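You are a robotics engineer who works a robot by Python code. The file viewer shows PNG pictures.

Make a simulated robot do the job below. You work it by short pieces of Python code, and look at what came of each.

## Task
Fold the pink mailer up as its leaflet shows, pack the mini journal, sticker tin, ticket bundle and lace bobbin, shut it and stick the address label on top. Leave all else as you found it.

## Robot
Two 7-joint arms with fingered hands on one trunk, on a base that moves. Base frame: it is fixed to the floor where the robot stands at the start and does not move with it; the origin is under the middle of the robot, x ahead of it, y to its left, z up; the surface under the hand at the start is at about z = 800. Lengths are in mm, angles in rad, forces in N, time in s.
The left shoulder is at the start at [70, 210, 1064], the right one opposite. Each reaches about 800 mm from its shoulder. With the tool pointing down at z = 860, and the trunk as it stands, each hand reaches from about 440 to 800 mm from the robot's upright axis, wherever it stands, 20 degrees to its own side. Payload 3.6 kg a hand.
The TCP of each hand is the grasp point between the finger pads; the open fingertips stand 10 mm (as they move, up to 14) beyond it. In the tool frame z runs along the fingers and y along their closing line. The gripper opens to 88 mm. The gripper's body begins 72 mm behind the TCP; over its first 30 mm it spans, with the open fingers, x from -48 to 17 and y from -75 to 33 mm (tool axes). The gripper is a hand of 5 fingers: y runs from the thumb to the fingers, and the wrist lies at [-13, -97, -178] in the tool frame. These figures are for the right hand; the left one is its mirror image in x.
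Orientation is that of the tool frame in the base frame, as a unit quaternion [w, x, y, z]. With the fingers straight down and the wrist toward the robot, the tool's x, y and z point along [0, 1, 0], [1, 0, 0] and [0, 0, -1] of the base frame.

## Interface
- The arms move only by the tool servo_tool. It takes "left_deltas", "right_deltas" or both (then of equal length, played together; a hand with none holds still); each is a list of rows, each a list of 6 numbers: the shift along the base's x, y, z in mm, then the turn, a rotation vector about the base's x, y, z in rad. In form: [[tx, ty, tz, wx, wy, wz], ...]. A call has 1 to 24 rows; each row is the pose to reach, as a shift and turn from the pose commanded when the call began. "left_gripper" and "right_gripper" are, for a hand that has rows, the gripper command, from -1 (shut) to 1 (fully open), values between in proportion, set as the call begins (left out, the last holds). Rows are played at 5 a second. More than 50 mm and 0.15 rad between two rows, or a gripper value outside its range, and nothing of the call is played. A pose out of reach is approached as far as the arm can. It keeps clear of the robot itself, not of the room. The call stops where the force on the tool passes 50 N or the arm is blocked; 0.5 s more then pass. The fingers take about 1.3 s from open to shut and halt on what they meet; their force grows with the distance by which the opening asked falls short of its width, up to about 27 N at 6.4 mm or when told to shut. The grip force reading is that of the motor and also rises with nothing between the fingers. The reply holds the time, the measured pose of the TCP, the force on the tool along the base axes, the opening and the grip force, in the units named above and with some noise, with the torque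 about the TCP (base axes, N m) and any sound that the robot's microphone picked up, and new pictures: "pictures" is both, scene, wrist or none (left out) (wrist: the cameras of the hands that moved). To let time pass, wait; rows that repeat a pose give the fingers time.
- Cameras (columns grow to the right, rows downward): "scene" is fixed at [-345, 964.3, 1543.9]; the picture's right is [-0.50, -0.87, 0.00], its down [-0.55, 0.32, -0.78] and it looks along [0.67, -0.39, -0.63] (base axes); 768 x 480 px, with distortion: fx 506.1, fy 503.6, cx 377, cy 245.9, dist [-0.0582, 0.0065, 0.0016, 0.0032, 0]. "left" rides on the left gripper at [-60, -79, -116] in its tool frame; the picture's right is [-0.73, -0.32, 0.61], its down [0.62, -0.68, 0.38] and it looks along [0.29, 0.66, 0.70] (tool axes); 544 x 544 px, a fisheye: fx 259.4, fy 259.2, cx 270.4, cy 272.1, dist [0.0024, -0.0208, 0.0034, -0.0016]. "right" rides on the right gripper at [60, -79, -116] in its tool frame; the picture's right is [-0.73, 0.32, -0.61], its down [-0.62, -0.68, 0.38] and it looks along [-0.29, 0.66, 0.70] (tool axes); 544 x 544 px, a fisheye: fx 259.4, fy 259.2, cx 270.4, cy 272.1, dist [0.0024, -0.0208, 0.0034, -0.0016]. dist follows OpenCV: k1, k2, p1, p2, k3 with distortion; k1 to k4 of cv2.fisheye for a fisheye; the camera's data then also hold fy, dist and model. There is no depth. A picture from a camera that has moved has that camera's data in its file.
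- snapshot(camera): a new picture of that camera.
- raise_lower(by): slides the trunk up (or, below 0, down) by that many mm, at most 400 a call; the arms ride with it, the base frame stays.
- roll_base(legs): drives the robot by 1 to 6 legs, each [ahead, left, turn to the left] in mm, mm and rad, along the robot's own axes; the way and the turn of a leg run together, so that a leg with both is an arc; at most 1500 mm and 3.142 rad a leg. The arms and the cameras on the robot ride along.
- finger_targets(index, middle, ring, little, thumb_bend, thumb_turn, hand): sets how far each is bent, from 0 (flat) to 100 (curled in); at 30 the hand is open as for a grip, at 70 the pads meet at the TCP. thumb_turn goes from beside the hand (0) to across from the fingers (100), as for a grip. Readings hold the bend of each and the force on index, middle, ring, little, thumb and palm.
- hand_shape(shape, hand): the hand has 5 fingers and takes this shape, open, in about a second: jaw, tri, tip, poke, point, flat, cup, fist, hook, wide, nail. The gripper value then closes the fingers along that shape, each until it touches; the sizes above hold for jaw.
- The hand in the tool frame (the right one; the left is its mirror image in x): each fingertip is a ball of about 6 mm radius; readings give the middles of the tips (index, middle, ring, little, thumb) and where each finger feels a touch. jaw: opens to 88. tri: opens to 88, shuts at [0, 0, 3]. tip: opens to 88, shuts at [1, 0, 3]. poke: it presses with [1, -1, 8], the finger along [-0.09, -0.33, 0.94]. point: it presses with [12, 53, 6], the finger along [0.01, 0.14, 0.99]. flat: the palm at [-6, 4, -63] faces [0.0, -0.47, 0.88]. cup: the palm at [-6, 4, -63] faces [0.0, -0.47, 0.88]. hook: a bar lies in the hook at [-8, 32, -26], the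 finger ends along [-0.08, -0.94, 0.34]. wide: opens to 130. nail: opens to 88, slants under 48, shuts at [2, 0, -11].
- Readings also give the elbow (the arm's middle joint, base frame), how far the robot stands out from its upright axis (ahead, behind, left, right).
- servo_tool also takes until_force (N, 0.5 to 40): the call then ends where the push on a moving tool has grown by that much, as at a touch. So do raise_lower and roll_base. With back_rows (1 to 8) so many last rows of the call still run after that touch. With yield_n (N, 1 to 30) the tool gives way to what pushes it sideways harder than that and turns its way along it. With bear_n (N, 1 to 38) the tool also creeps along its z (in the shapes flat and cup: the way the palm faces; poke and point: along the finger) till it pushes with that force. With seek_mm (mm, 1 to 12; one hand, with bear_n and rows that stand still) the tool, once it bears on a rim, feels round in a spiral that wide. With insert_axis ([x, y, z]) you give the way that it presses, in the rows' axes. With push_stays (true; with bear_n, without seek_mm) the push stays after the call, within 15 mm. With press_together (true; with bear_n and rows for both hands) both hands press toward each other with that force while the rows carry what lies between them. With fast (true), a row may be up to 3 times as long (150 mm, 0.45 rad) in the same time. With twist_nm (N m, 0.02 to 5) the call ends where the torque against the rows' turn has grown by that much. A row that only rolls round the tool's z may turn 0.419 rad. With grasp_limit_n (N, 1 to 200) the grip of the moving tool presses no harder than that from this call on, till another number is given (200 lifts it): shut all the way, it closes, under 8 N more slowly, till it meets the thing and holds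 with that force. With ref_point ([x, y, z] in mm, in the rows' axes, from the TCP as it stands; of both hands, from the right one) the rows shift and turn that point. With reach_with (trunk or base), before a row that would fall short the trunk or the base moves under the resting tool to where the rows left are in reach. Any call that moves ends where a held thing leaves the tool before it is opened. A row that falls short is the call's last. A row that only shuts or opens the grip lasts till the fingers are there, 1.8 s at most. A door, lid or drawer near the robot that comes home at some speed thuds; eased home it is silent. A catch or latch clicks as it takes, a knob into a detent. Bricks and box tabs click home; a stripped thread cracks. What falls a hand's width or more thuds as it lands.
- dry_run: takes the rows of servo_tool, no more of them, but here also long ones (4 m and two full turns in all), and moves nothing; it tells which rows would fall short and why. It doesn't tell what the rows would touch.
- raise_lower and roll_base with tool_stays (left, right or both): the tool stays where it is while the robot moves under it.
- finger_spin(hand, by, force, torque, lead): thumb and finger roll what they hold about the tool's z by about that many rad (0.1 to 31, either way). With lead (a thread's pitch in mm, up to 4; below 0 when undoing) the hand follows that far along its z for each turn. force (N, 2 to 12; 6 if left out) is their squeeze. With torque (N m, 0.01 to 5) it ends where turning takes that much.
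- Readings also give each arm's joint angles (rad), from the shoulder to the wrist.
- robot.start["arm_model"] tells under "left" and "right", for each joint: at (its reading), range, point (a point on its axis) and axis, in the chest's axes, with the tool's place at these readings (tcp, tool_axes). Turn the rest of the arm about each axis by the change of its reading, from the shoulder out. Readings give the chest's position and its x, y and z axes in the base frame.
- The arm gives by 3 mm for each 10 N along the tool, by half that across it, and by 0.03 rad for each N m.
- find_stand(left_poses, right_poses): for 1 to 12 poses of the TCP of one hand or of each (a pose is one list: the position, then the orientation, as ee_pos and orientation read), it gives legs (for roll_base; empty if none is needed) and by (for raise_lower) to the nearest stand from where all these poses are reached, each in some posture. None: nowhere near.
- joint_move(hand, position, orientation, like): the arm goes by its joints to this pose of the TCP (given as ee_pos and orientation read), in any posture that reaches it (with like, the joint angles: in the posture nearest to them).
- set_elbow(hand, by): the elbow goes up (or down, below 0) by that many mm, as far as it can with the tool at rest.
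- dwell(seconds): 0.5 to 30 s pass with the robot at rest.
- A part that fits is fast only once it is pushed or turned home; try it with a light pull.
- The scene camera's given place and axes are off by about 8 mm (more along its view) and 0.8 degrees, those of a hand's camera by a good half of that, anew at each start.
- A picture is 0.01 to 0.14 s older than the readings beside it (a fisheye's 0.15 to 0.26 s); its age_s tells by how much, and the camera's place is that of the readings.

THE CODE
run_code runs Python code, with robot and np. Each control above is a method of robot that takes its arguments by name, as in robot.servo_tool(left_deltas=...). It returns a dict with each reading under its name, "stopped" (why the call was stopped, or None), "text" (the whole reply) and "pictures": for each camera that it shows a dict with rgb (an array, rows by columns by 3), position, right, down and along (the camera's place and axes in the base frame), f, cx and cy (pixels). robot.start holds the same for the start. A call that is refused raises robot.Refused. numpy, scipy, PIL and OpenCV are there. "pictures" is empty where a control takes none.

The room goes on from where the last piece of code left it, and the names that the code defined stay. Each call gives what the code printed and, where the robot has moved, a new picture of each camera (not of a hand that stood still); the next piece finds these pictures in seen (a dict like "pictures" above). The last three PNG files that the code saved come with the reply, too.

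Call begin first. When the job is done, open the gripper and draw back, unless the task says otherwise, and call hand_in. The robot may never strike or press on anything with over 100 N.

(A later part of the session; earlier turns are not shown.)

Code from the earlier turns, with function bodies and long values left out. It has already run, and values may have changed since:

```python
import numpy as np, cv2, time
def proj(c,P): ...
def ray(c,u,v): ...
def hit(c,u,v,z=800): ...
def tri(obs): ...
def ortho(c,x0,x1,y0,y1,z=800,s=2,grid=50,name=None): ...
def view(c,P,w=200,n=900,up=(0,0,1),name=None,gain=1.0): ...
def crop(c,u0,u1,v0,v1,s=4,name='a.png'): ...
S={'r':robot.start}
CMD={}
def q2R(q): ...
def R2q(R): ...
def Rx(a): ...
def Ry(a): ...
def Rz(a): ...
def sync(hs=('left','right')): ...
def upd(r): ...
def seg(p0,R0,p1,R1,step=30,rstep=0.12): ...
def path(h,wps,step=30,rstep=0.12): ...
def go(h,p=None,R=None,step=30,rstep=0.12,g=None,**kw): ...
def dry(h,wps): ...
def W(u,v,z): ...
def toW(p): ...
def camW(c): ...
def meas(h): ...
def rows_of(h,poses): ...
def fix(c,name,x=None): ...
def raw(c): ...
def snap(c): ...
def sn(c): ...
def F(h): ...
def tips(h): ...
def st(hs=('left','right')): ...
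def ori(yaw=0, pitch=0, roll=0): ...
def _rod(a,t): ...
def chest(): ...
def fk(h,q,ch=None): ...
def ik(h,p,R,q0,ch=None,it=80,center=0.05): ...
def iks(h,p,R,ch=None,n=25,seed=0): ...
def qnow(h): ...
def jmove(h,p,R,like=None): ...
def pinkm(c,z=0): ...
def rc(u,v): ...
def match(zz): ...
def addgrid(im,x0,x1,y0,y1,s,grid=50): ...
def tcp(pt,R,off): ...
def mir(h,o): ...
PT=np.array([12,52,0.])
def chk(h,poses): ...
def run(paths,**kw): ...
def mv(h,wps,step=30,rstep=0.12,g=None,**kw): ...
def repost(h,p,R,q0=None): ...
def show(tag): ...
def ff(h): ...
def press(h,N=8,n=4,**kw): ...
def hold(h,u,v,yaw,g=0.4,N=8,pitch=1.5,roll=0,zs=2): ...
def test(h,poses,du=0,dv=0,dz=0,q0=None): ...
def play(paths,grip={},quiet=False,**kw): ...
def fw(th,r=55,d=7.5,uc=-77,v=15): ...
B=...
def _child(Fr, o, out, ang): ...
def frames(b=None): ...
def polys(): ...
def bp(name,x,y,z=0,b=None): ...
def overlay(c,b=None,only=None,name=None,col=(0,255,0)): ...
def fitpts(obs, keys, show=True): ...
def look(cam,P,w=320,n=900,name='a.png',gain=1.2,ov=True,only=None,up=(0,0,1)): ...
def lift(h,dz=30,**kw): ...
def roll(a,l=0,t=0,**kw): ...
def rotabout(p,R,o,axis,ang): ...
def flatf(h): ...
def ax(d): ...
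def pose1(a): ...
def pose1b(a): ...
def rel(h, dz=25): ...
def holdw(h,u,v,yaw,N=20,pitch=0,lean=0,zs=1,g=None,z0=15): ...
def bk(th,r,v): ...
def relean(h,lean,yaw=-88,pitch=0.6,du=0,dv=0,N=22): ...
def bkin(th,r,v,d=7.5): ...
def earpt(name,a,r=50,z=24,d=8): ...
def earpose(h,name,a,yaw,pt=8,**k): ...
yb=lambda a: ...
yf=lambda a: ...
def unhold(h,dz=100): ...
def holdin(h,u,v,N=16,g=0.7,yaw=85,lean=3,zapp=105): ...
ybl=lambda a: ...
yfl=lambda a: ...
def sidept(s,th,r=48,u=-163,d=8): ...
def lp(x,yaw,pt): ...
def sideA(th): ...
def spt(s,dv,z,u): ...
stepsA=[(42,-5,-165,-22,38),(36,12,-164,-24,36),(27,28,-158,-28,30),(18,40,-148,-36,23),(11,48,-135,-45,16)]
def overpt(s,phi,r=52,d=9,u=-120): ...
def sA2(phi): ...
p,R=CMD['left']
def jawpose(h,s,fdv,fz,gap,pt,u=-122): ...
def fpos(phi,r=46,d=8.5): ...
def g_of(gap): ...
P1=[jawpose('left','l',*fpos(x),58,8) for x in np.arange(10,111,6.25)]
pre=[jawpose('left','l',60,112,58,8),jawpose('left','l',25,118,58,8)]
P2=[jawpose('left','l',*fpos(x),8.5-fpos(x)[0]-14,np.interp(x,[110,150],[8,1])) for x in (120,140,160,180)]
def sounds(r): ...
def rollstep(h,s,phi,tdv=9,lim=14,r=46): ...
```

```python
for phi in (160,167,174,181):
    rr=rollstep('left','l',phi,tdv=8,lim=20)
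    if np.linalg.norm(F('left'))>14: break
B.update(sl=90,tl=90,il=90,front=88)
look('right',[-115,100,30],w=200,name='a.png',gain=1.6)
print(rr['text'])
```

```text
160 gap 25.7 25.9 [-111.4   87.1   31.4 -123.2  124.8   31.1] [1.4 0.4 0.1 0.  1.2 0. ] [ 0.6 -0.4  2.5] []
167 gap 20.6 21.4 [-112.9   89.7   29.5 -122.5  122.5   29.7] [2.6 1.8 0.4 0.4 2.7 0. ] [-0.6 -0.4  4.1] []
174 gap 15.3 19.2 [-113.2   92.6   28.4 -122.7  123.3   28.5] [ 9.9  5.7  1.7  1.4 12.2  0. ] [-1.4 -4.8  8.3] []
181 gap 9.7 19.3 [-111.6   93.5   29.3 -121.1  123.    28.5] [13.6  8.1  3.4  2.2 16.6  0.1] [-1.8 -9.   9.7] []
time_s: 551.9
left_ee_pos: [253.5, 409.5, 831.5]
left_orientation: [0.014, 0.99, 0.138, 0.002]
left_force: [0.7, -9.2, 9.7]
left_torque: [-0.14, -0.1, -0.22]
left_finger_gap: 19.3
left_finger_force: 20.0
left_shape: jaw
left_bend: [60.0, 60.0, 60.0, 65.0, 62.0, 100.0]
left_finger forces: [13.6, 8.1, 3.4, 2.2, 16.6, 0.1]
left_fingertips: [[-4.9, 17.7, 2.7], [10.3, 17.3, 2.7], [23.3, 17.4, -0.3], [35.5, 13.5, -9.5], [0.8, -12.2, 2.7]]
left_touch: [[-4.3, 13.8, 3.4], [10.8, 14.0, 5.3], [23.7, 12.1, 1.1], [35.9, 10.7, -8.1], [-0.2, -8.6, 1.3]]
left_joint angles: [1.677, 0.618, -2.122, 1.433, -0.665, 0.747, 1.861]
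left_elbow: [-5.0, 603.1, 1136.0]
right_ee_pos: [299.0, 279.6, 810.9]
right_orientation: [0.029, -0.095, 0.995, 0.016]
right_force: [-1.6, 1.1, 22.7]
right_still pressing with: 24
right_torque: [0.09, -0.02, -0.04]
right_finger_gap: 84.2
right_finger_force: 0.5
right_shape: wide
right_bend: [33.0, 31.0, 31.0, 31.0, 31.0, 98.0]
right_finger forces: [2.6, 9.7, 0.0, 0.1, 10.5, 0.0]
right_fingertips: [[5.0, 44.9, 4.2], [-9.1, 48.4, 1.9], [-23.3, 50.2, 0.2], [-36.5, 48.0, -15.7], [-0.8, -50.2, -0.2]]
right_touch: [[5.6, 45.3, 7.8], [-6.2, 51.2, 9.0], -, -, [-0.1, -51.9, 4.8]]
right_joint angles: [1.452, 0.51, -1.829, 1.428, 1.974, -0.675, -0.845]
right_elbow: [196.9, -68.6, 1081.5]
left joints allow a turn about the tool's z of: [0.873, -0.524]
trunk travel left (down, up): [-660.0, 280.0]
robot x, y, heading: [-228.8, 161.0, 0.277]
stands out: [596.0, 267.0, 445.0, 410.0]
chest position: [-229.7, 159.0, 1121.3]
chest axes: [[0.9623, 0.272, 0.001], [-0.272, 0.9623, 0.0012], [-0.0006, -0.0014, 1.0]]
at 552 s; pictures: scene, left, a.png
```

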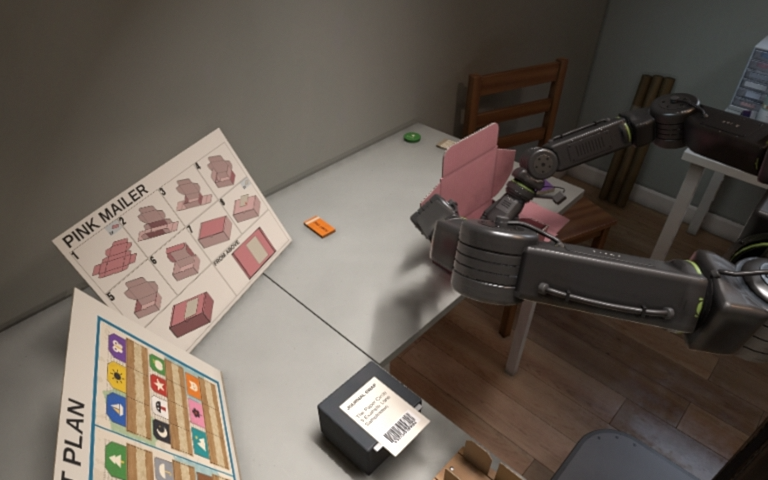

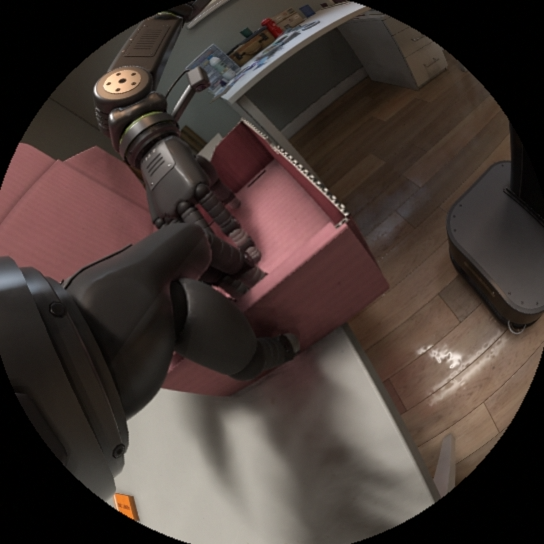

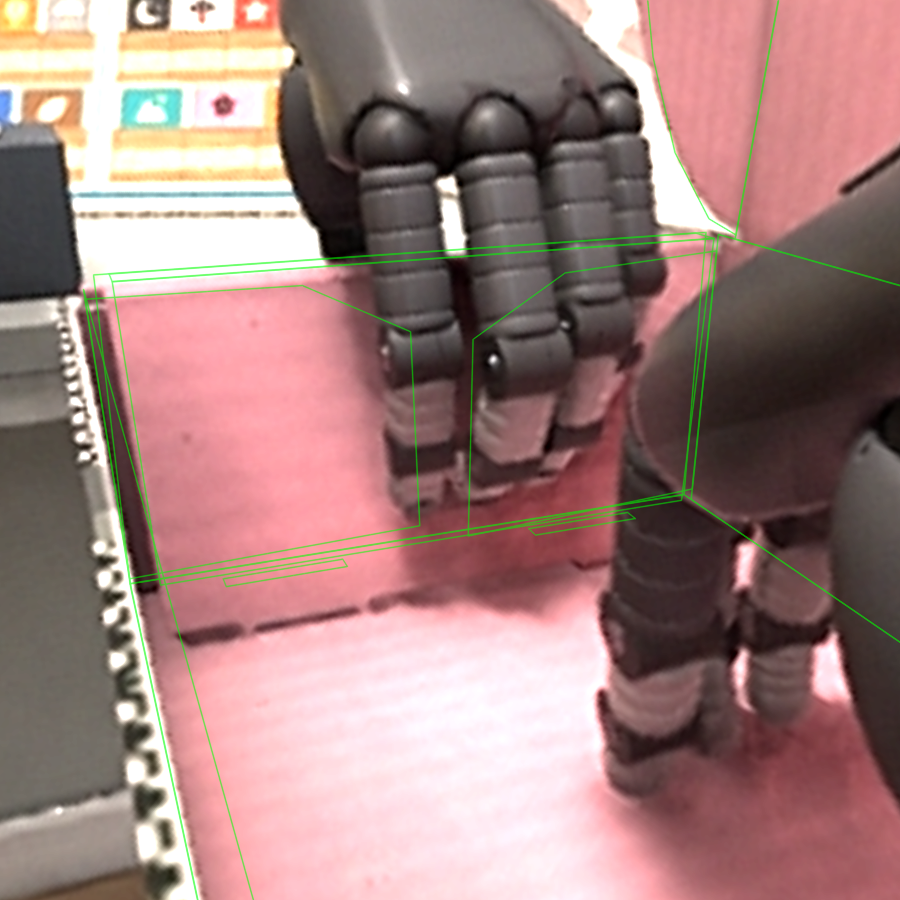

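```python
for i in range(5):
    p,R=CMD['left']
    rr=play({'left':[(p+[0,-0.3 if i<2 else 0,1],R),(p+[0,-0.6 if i<2 else 0,2],R),(p+[0,-0.6 if i<2 else 0,2],R)]})
    print(rr['left_finger_gap'],tips('left')[[1,4]].ravel(),ff('left'),F('left'),sounds(rr))
    if rr['left_finger_gap']<12 or F('left')[2]<-5: break
look('right',[-115,100,30],w=200,name='a.png',gain=1.5)
```

```text
19.0 [-111.7   93.7   29.3 -121.2  123.1   28.6] [12.5  7.1  3.   2.5 15.9  0. ] [-1.5 -8.8  6. ] []
19.0 [-111.5   93.8   29.7 -121.1  123.2   29. ] [11.3  6.1  3.1  1.9 15.5  0. ] [-2.1 -7.1  1.9] []
18.8 [-112.    92.8   29.7 -121.6  122.2   29. ] [10.8  6.1  2.9  1.9 15.   0.1] [-1.8 -6.9 -0.7] []
17.8 [-112.    95.1   30.9 -122.3  122.8   30.3] [ 9.3  5.   2.4  1.6 13.5  0. ] [-1.9 -4.6 -0.6] []
13.8 [-110.2   98.1   30.8 -120.7  122.2   30.9] [ 8.4  4.7  1.9  0.8 13.8  0. ] [-1.2 -2.9 -2.4] []
at 556 s; pictures: scene, left, a.png
```

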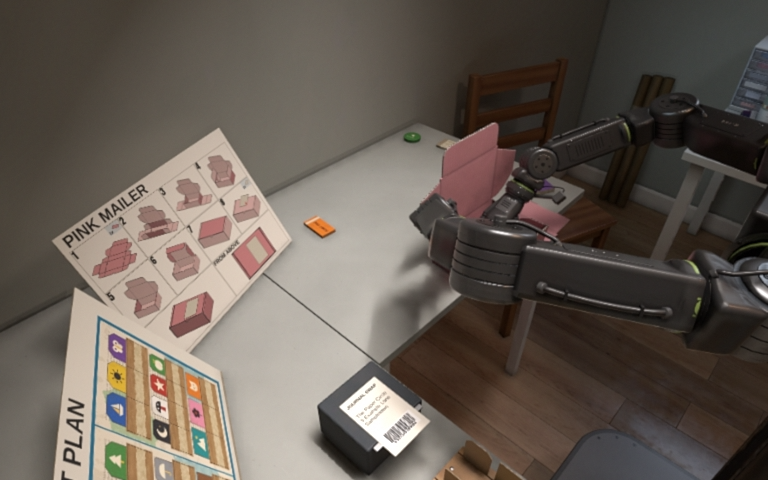

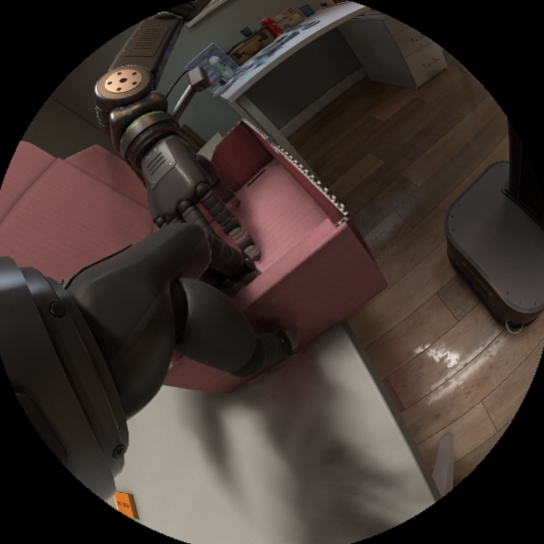

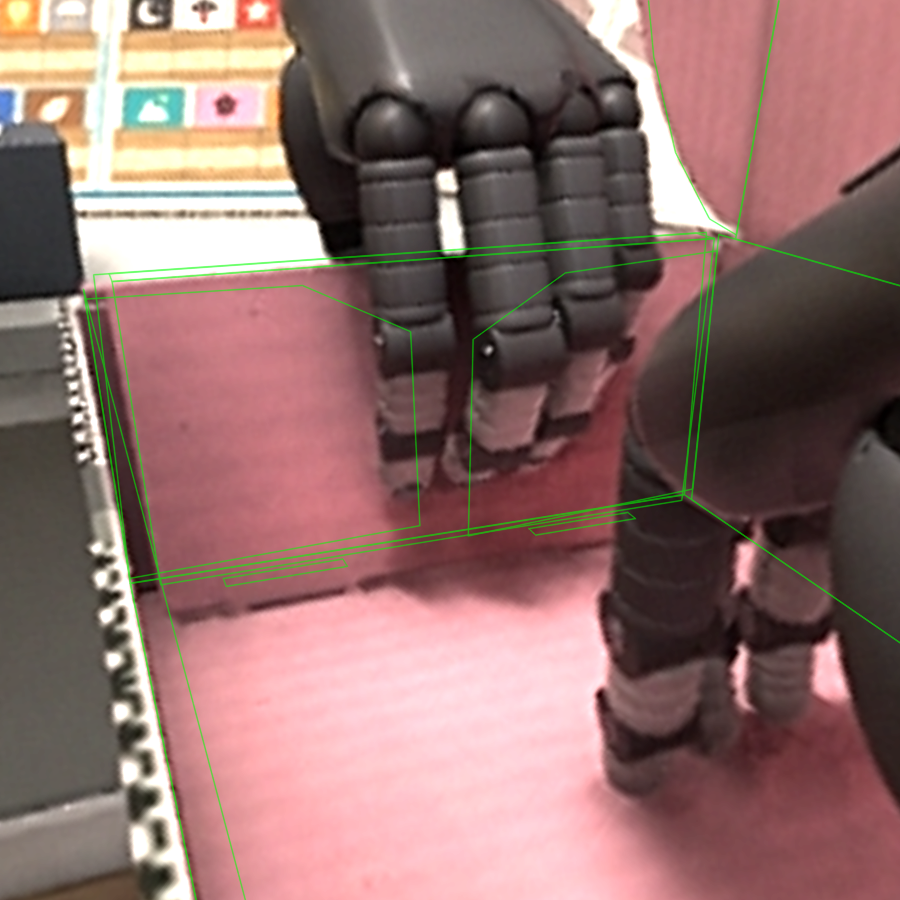

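```python
for i in range(3):
    p,R=CMD['left']
    rr=play({'left':[(p+[0,0.5,0.3],R)]*4},grip={'left':-1},grasp_limit_n=24)
    print(rr['left_finger_gap'],tips('left')[[1,4]].ravel(),ff('left'),F('left'),sounds(rr),rr['text'].split('\n')[-1][:200])
    if sounds(rr): break
look('right',[-115,100,30],w=200,name='a.png',gain=1.5)
```

```text
6.5 [-112.9  105.1   31.6 -121.   121.7   31.2] [11.2  5.3  1.4  1.5 18.1  0. ] [-1.5 -1.1 -3.5] [] chest axes: [[0.9622, 0.2723, -0.0012], [-0.2723, 0.9622, -0.0005], [0.001, 0.0008, 1.0]]
6.1 [-111.5  104.6   31.2 -120.9  121.5   31.3] [10.7  5.8  1.4  1.  18.5  0. ] [-0.7  0.4 -2. ] [] chest axes: [[0.9622, 0.2722, -0.0011], [-0.2722, 0.9622, -0.0004], [0.0009, 0.0007, 1.0]]
6.3 [-112.3  105.2   32.  -120.4  122.3   31.8] [12.1  6.4  1.4  2.5 18.6  0.1] [-1.7 -3.1 -3.9] [] chest axes: [[0.9623, 0.2721, -0.0013], [-0.2721, 0.9623, -0.0001], [0.0012, 0.0005, 1.0]]
at 559 s; pictures: scene, left, a.png
```

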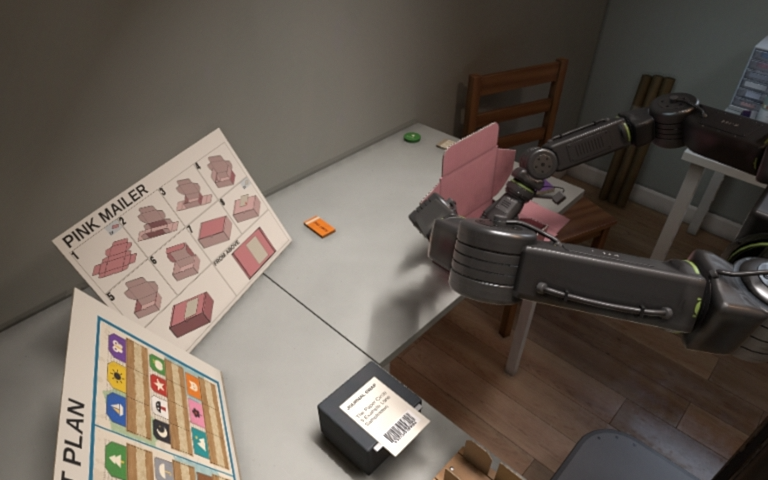

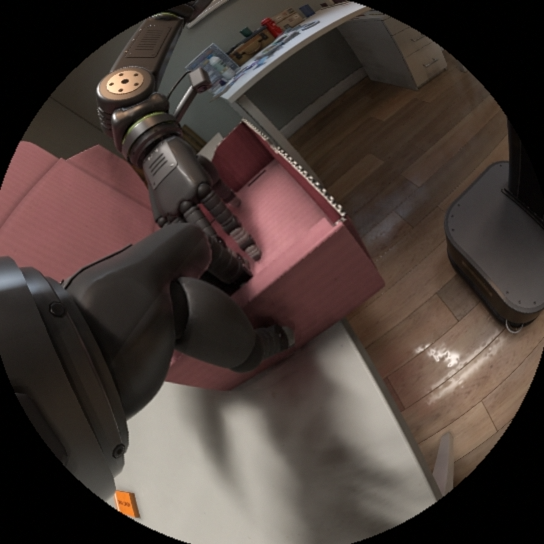

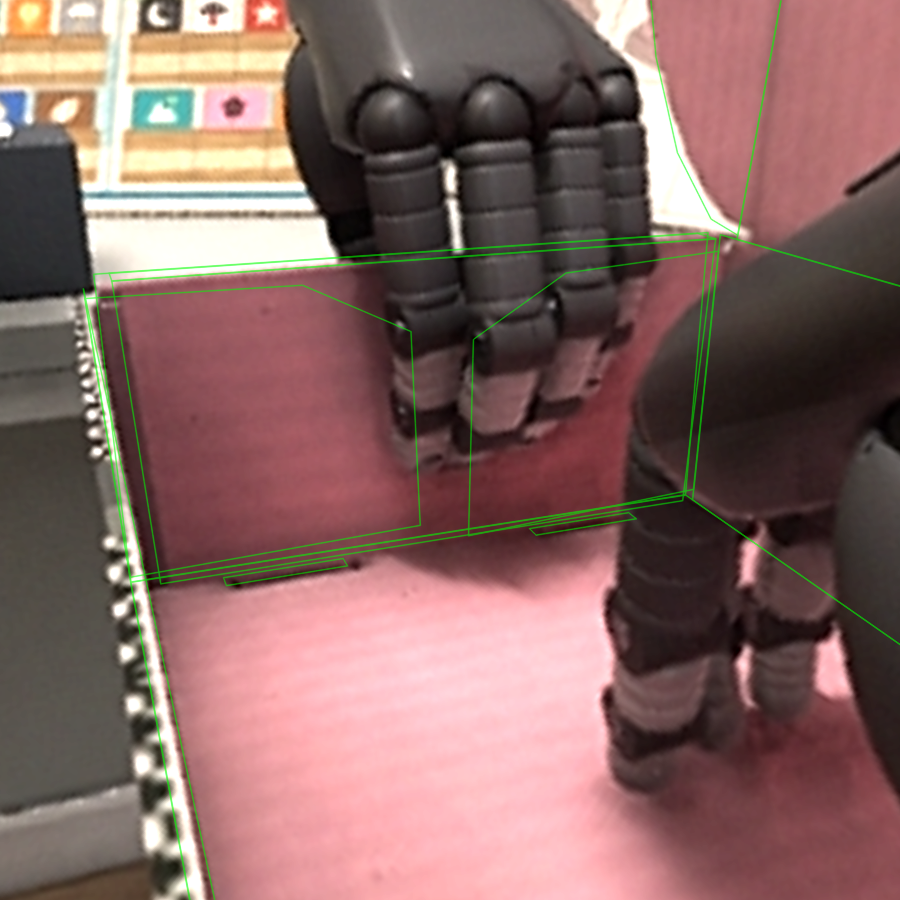

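```python
BASEK=set(S['r'].keys())
for i in range(5):
    p,R=CMD['left']
    rr=play({'left':[(p+[0,-0.2,-1],R),(p+[0,-0.2,-2],R),(p+[0,-0.2,-2],R)]})
    print(rr['left_finger_gap'],tips('left')[[1,4]].ravel(),F('left'),sounds(rr),set(rr.keys())-BASEK)
    if F('left')[2]>7: break
look('right',[-140,105,10],w=100,name='a.png',gain=1.5,ov=False)
```

```text
6.4 [-112.9  105.3   33.3 -121.   122.3   33. ] [-2.4 -2.9 -0.7] [] set()
6.4 [-112.8  105.2   33.1 -120.9  122.3   32.8] [-2.2 -0.7 -0.5] [] set()
7.0 [-113.1  105.5   31.9 -121.3  122.6   31.6] [-2.9 -0.   2.6] [] set()
7.1 [-112.8  105.5   32.2 -121.4  122.4   31.1] [-1.7  0.8  6.1] [] set()
7.2 [-111.9  104.8   31.2 -120.6  121.7   30.1] [-2.   0.5  9.1] [] set()
at 563 s; pictures: scene, a.png
```

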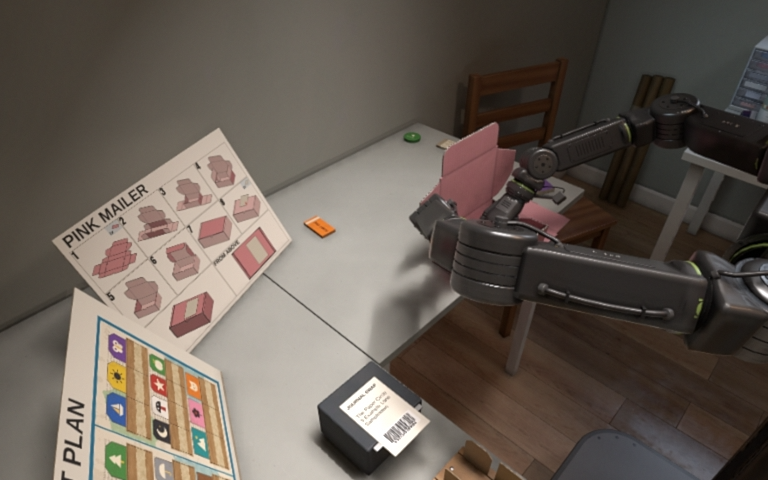

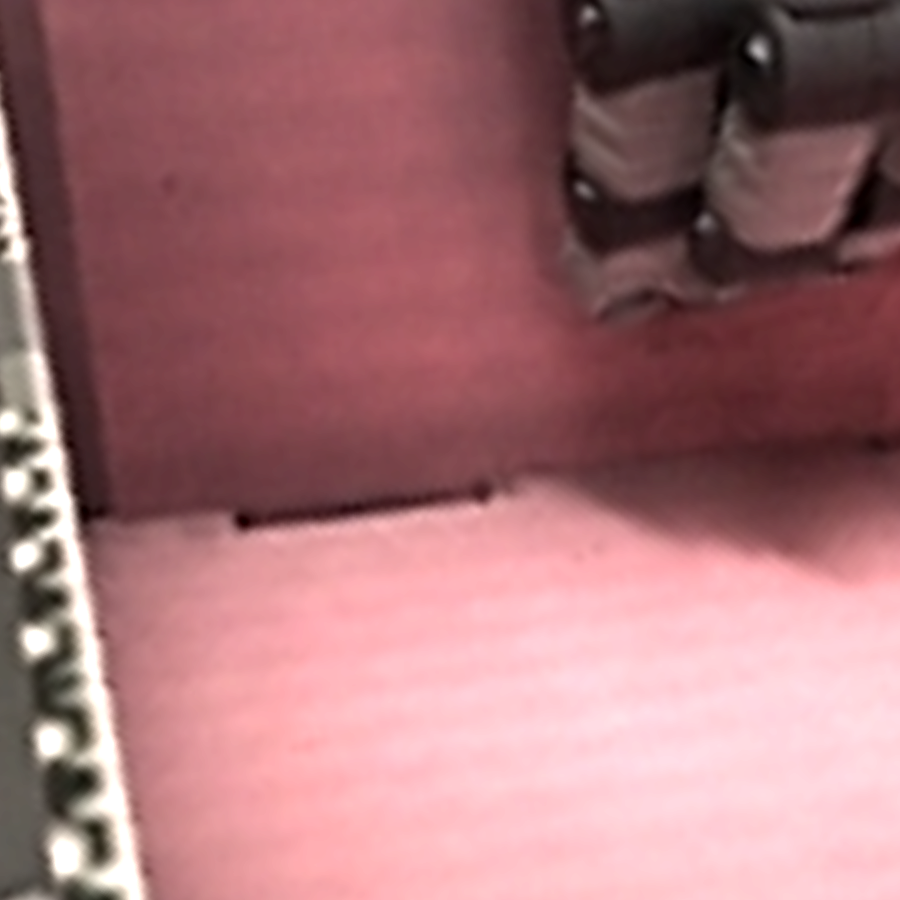

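```python
p,R=CMD['left']
rr=play({'left':[(p+[0,0,1],R)]*3},grip={'left':g_of(14)}); print(rr['left_finger_gap'],ff('left'),F('left'),sounds(rr))
rr=play({'left':[(p+[0,0,2],R)]*4},grip={'left':g_of(34)}); print(rr['left_finger_gap'],ff('left'),F('left'),sounds(rr))
look('right',[-115,100,30],w=200,name='a.png',gain=1.5,ov=False)
```

```text
SOUND heard click, click
14.9 [1.2 1.  0.  0.  0.  0.1] [ 1.1 -1.2  0.3] ['heard: click, click']
34.4 [0.1 0.  0.  0.  0.1 0.1] [ 0.6  0.2 -0.4] []
at 565 s; pictures: scene, left, a.png
```

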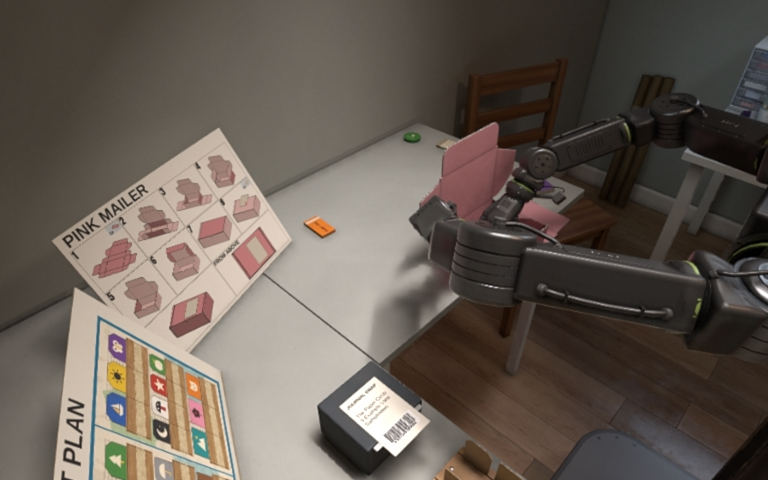

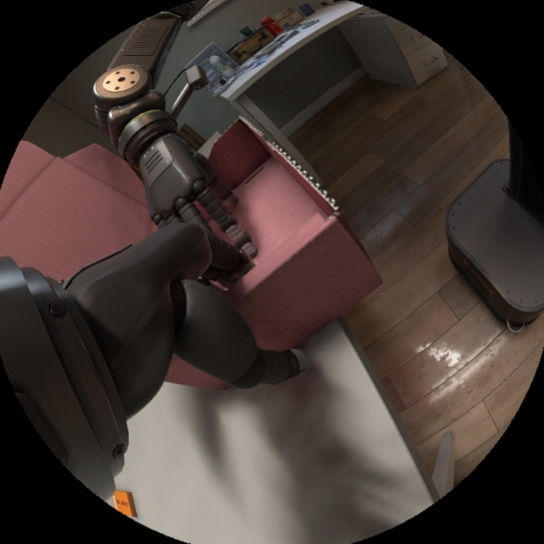

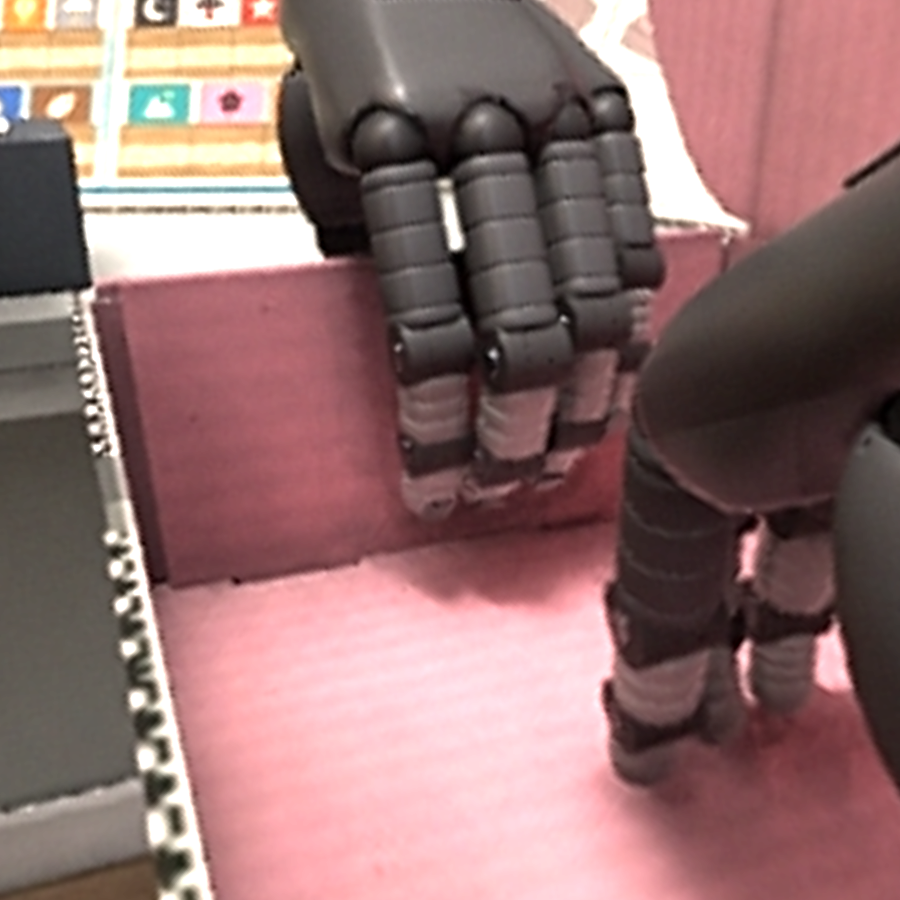

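```python
p,R=CMD['left']
mv('left',[(p+[0,0,75],R),([-150,200,140],ori(-60,5))],step=20)
unhold('right',100)
mv('right',[([-150,-200,130],ori(55,5))])
upd(robot.hand_shape(shape='point',hand='right'))
try: repost('left',[-150,200,160],ori(-60,5))
except robot.Refused as e: print(e)
upd(robot.hand_shape(shape='wide',hand='left')); go('left',g=0.3); upd(robot.hand_shape(shape='point',hand='right'))
look('right',[-115,0,30],w=380,name='a.png')
look('left',[-115,0,30],w=380,name='b.png')
st()
```

```text
STOP: stopped in row 3 (right hand): the held thing left the tool; the commanded pose is now the measured one
repost [1.43, 1.14, -1.39, 1.88, 1.79, -0.95, -0.39] 0.0 0.47 [-430.   477.   309.9]
left p [-150.   200.1  159.2] F [-0.1  0.1 -0.8] gap 81.6 ff [0.0, 0.0, 0.1, 0.0, 0.1, 0.0] q [1.34, 1.13, -1.28, 1.89, 1.75, -0.98, -0.37] elb [-433.  477.  301.]
right p [-150.4 -199.8  128.6] F [0.2 0.1 0.1] gap 0.0 ff [0.1, 0.0, 0.1, 0.0, 0.0, 0.1] q [1.75, 1.15, -1.88, 1.93, 1.79, -0.69, -0.31] elb [-436. -478.  348.]
at 583 s; pictures: scene, right, left, a.png, b.png
```

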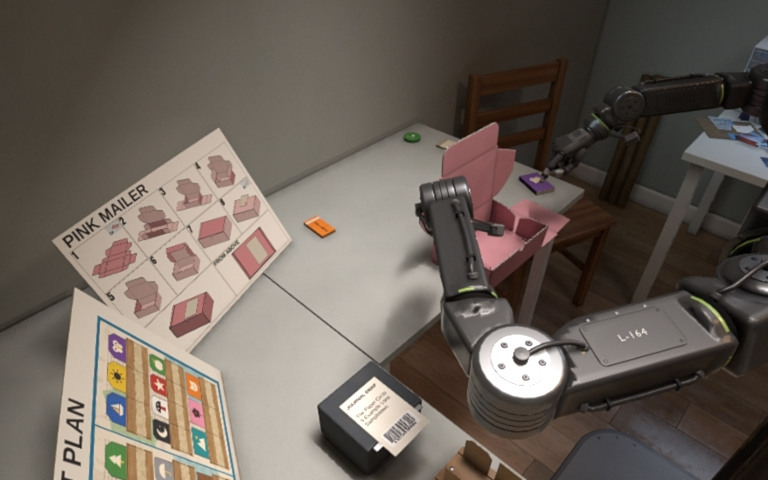

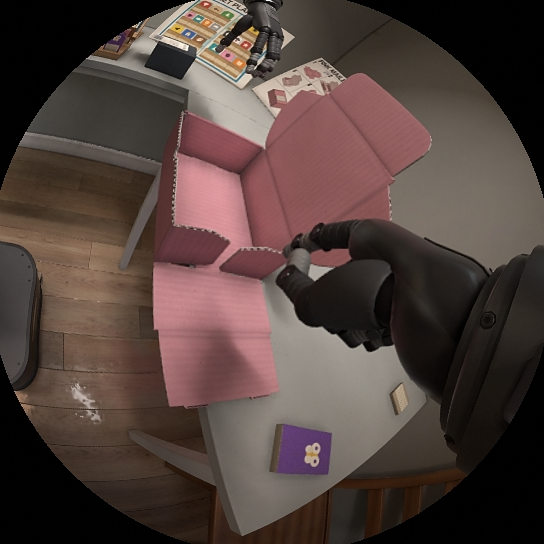

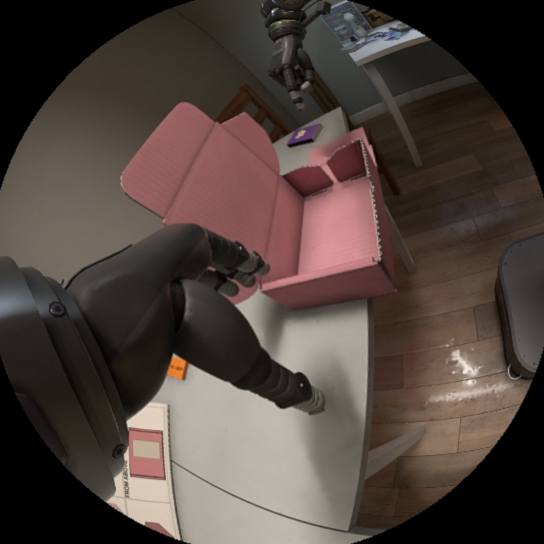

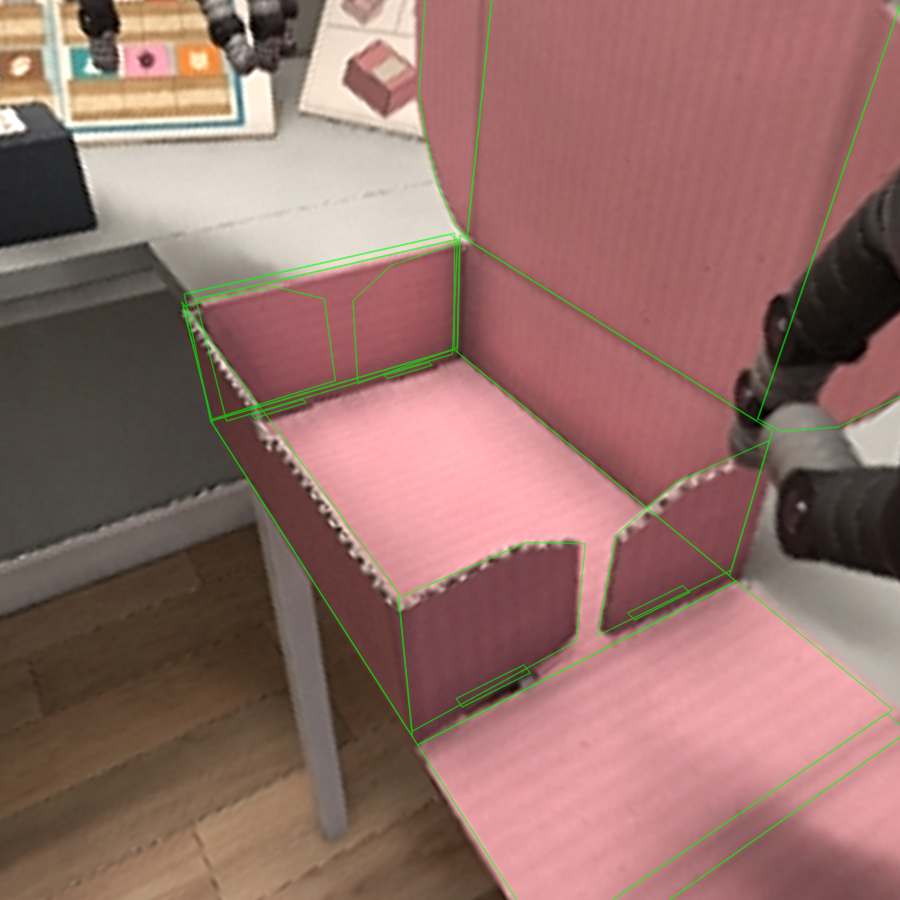

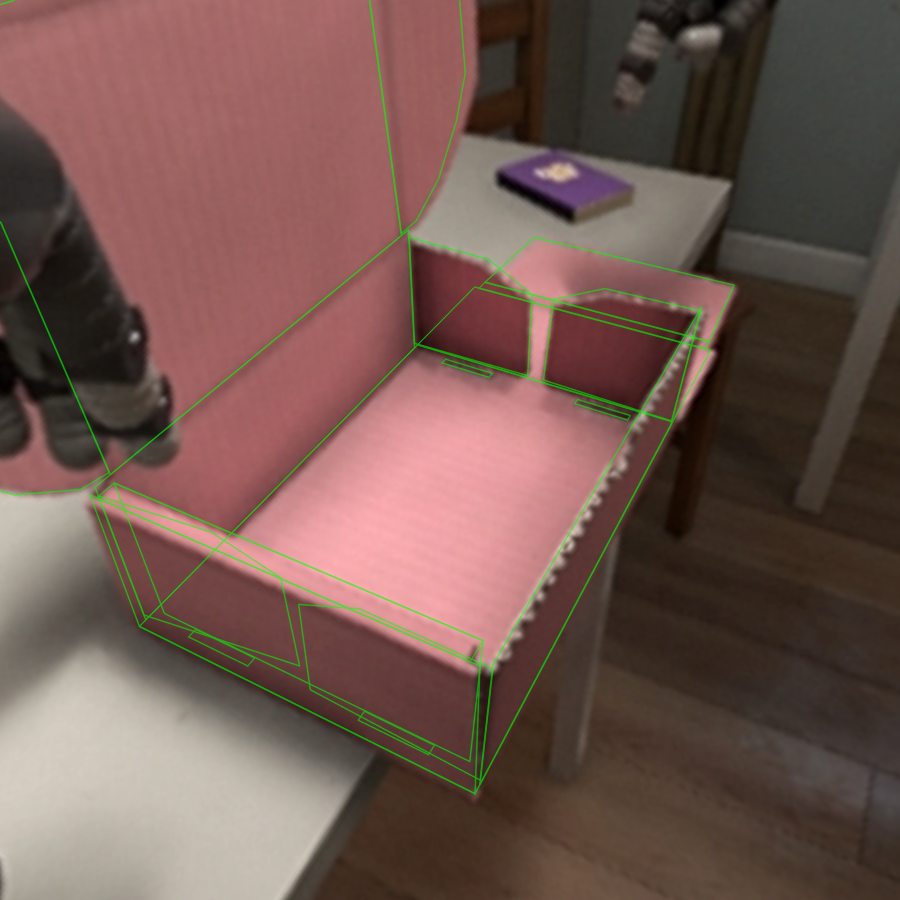

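```python
import inspect
for c in ['scene','left','right']: snap(c)
look('scene',[-114,0,30],w=700,name='a.png')
look('right',[-114,-150,0],w=520,name='b.png')
look('left',[-114,20,30],w=480,name='c.png')
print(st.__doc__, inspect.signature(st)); st()
```

```text
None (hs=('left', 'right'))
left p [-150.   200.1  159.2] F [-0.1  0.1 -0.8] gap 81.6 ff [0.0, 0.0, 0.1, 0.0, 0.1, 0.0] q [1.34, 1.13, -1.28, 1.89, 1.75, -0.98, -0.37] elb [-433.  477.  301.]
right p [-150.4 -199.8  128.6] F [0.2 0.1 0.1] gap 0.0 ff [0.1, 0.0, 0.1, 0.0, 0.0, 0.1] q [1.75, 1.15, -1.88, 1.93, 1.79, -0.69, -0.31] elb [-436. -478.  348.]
at 583 s; pictures: a.png, b.png, c.png
```

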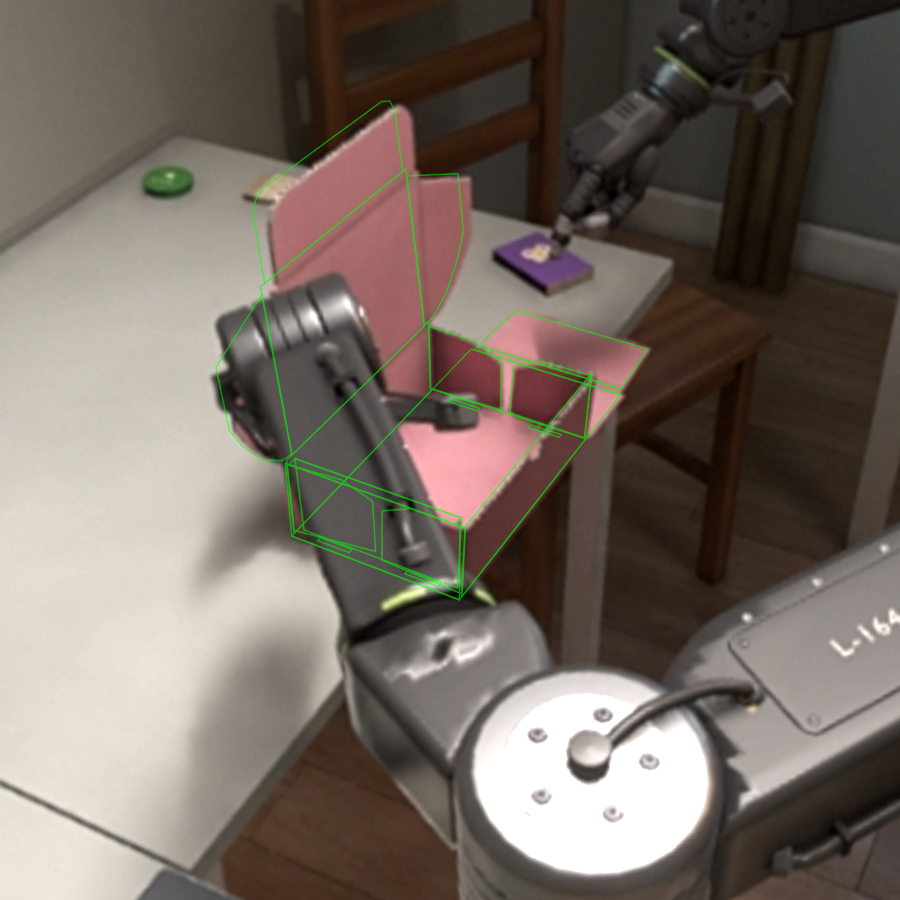

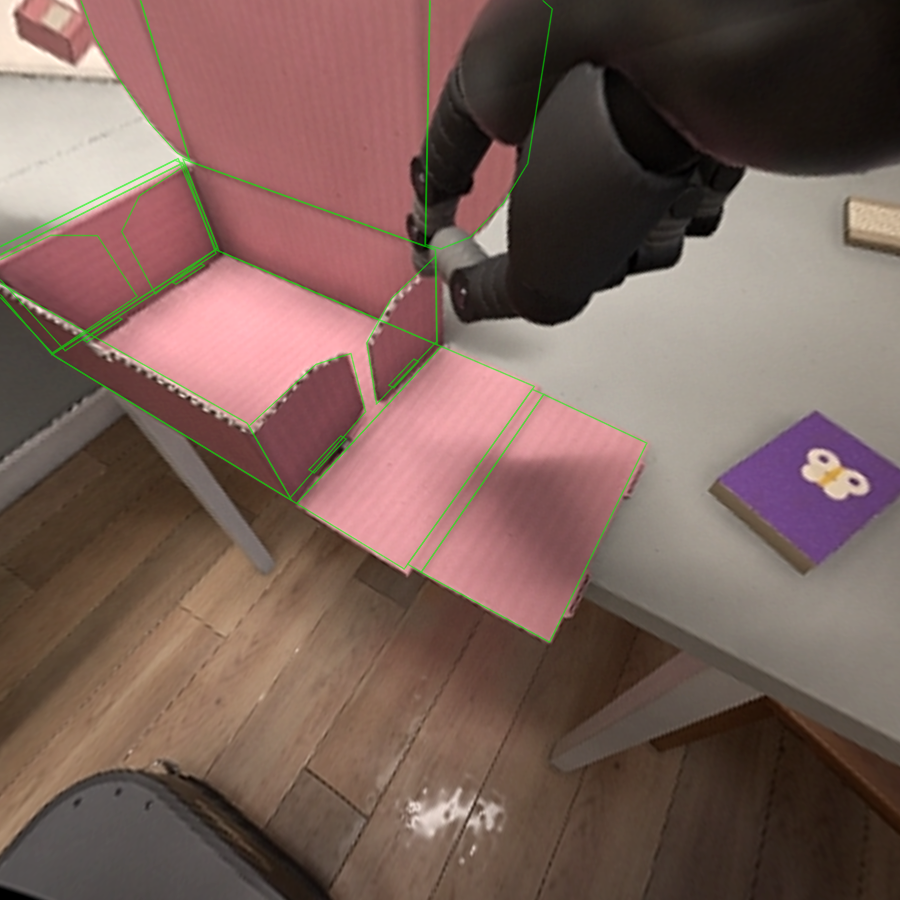

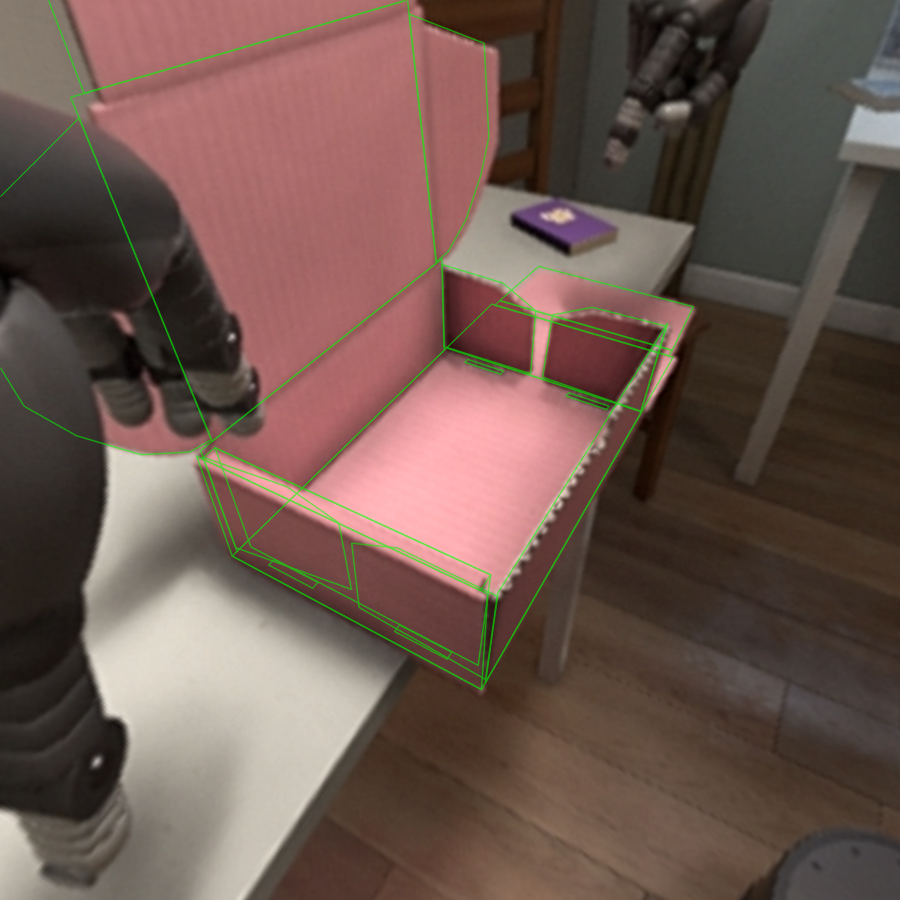

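```python
B['v']=7.5
def rp(x,yaw,pt): R=ori(yaw,pt); return (tcp(x,R,PT),R)
holdin('left',-116,40,N=24,g=0.3)
st()
wps=[rp([-170,-190,110],40,15),rp([-215,-175,60],25,32),rp(spt('r',48,-24,-205),22,38),rp(spt('r',48,-24,-165),22,38)]
test('right',wps+[rp(spt('r',dv,z,u),-y,p) for dv,z,u,y,p in stepsA])
snap('right'); look('right',[-114,-100,0],w=420,name='b.png')
snap('scene'); look('scene',[-114,0,30],w=700,name='a.png')
```

```text
hold [[-113.2   -4.7    8.4]
 [-117.1   89.3    7.6]] [ 1.7 10.8  0.   0.1 10.9  0.1]
left p [-113.7   40.7   10.9] F [-1.3 -0.5 23.9] gap 79.8 ff [1.7, 10.8, 0.0, 0.1, 10.9, 0.1] q [1.16, 0.53, -1.4, 1.42, 1.64, -0.92, -0.78] elb [-327.  346.  221.]
right p [-151.9 -200.   128.9] F [-0.1  0.3  0.2] gap 0.0 ff [0.1, 0.0, 0.1, 0.1, 0.0, 0.1] q [1.74, 1.15, -1.88, 1.92, 1.8, -0.69, -0.31] elb [-436. -477.  343.]
right 0 0 0 
   [0.96 1.43 -1.23 2.21 1.22 -0.51 0.16] e0 m0.31 elb[-524, -511, 296]
   [0.23 1.40 -1.03 2.37 -0.63 -0.58 1.71] e0 m0.14 elb[-553, -509, 257]
   [-0.03 1.03 -0.90 2.07 -1.08 -0.56 1.84] e0 m0.44 elb[-572, -462, 151]
   [-0.00 0.93 -0.78 1.98 -0.93 -0.42 1.69] e0 m0.53 elb[-566, -445, 129]
   [-0.01 0.94 -0.75 2.05 -0.79 -0.45 1.55] e0 m0.47 elb[-566, -447, 131]
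   [0.06 1.00 -0.78 2.11 -0.58 -0.47 1.40] e0 m0.40 elb[-554, -457, 145]
   [0.30 1.09 -0.94 2.16 -0.20 -0.50 1.17] e0 m0.35 elb[-521, -471, 176]
   [0.64 1.14 -1.15 2.13 0.34 -0.46 0.80] e0 m0.38 elb[-485, -478, 212]
   [0.92 1.11 -1.30 2.02 0.97 -0.50 0.25] e0 m0.49 elb[-452, -473, 236]
at 590 s; pictures: scene, left, b.png, a.png
```

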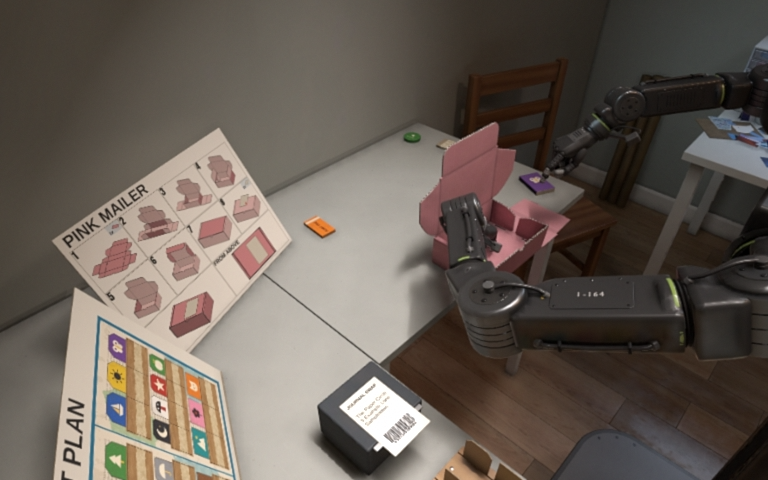

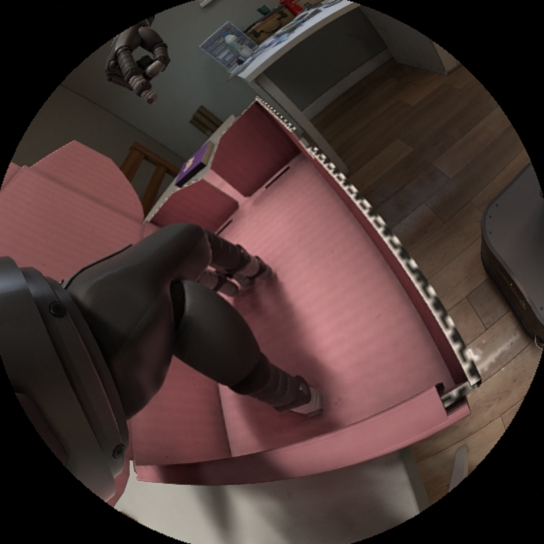

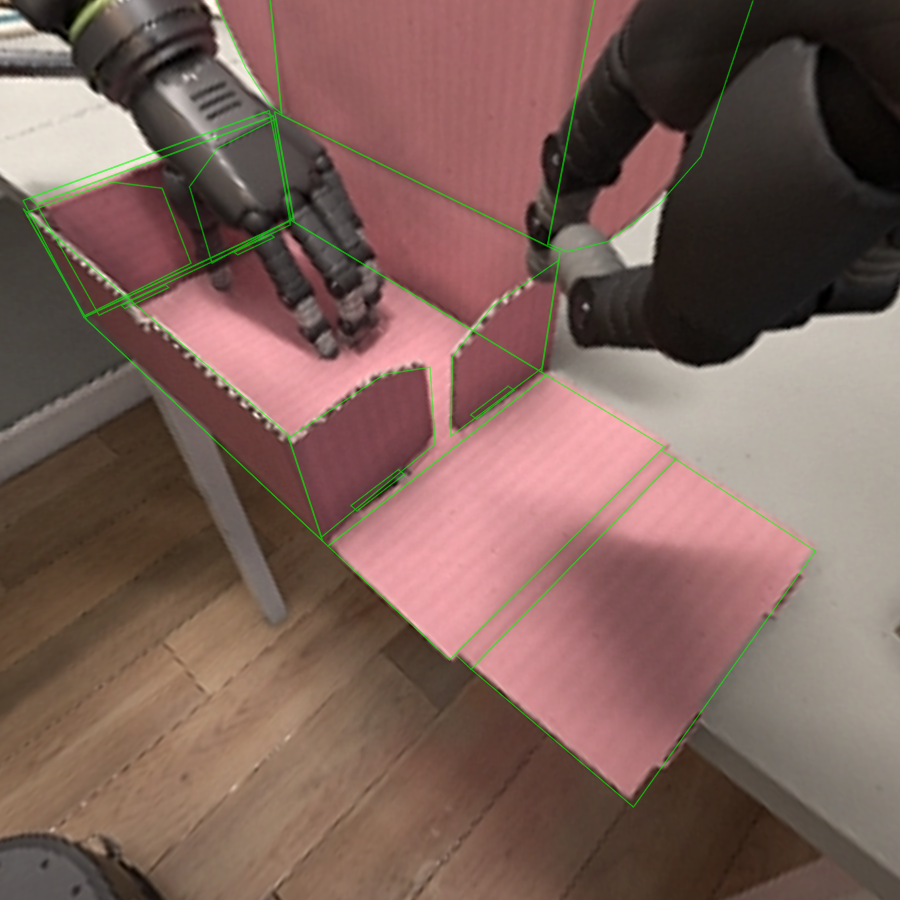

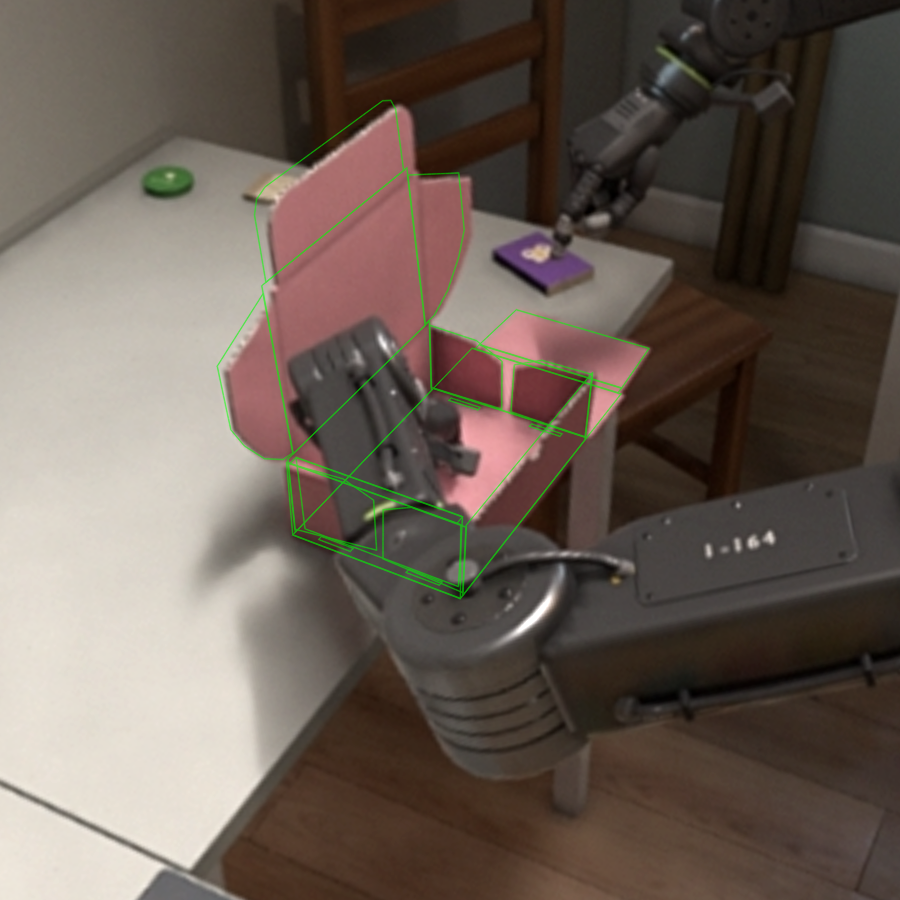

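```python
mv('right',[rp([-170,-190,110],40,15),rp([-215,-175,60],25,32)],step=25)
snap('right'); look('right',[-60,-130,110],w=380,name='b.png')
snap('scene'); look('scene',[-44,-90,130],w=300,name='a.png')
snap('left'); look('left',[-44,-110,130],w=300,name='c.png')
st()
```

```text
left p [-113.7   40.6   10.8] F [-1.5  0.2 22.2] gap 80.3 ff [1.3, 10.6, 0.0, 0.0, 10.7, 0.0] q [1.16, 0.53, -1.4, 1.42, 1.65, -0.92, -0.78] elb [-329.  345.  224.]
right p [-252.9 -204.6   33. ] F [ 0.6 -1.2 -0.6] gap 0.0 ff [0.0, 0.0, 0.0, 0.0, 0.0, 0.0] q [1.0, 1.43, -1.85, 2.38, -0.76, -0.66, 1.9] elb [-529. -506.  284.]
at 592 s; pictures: scene, right, b.png, a.png, c.png
```

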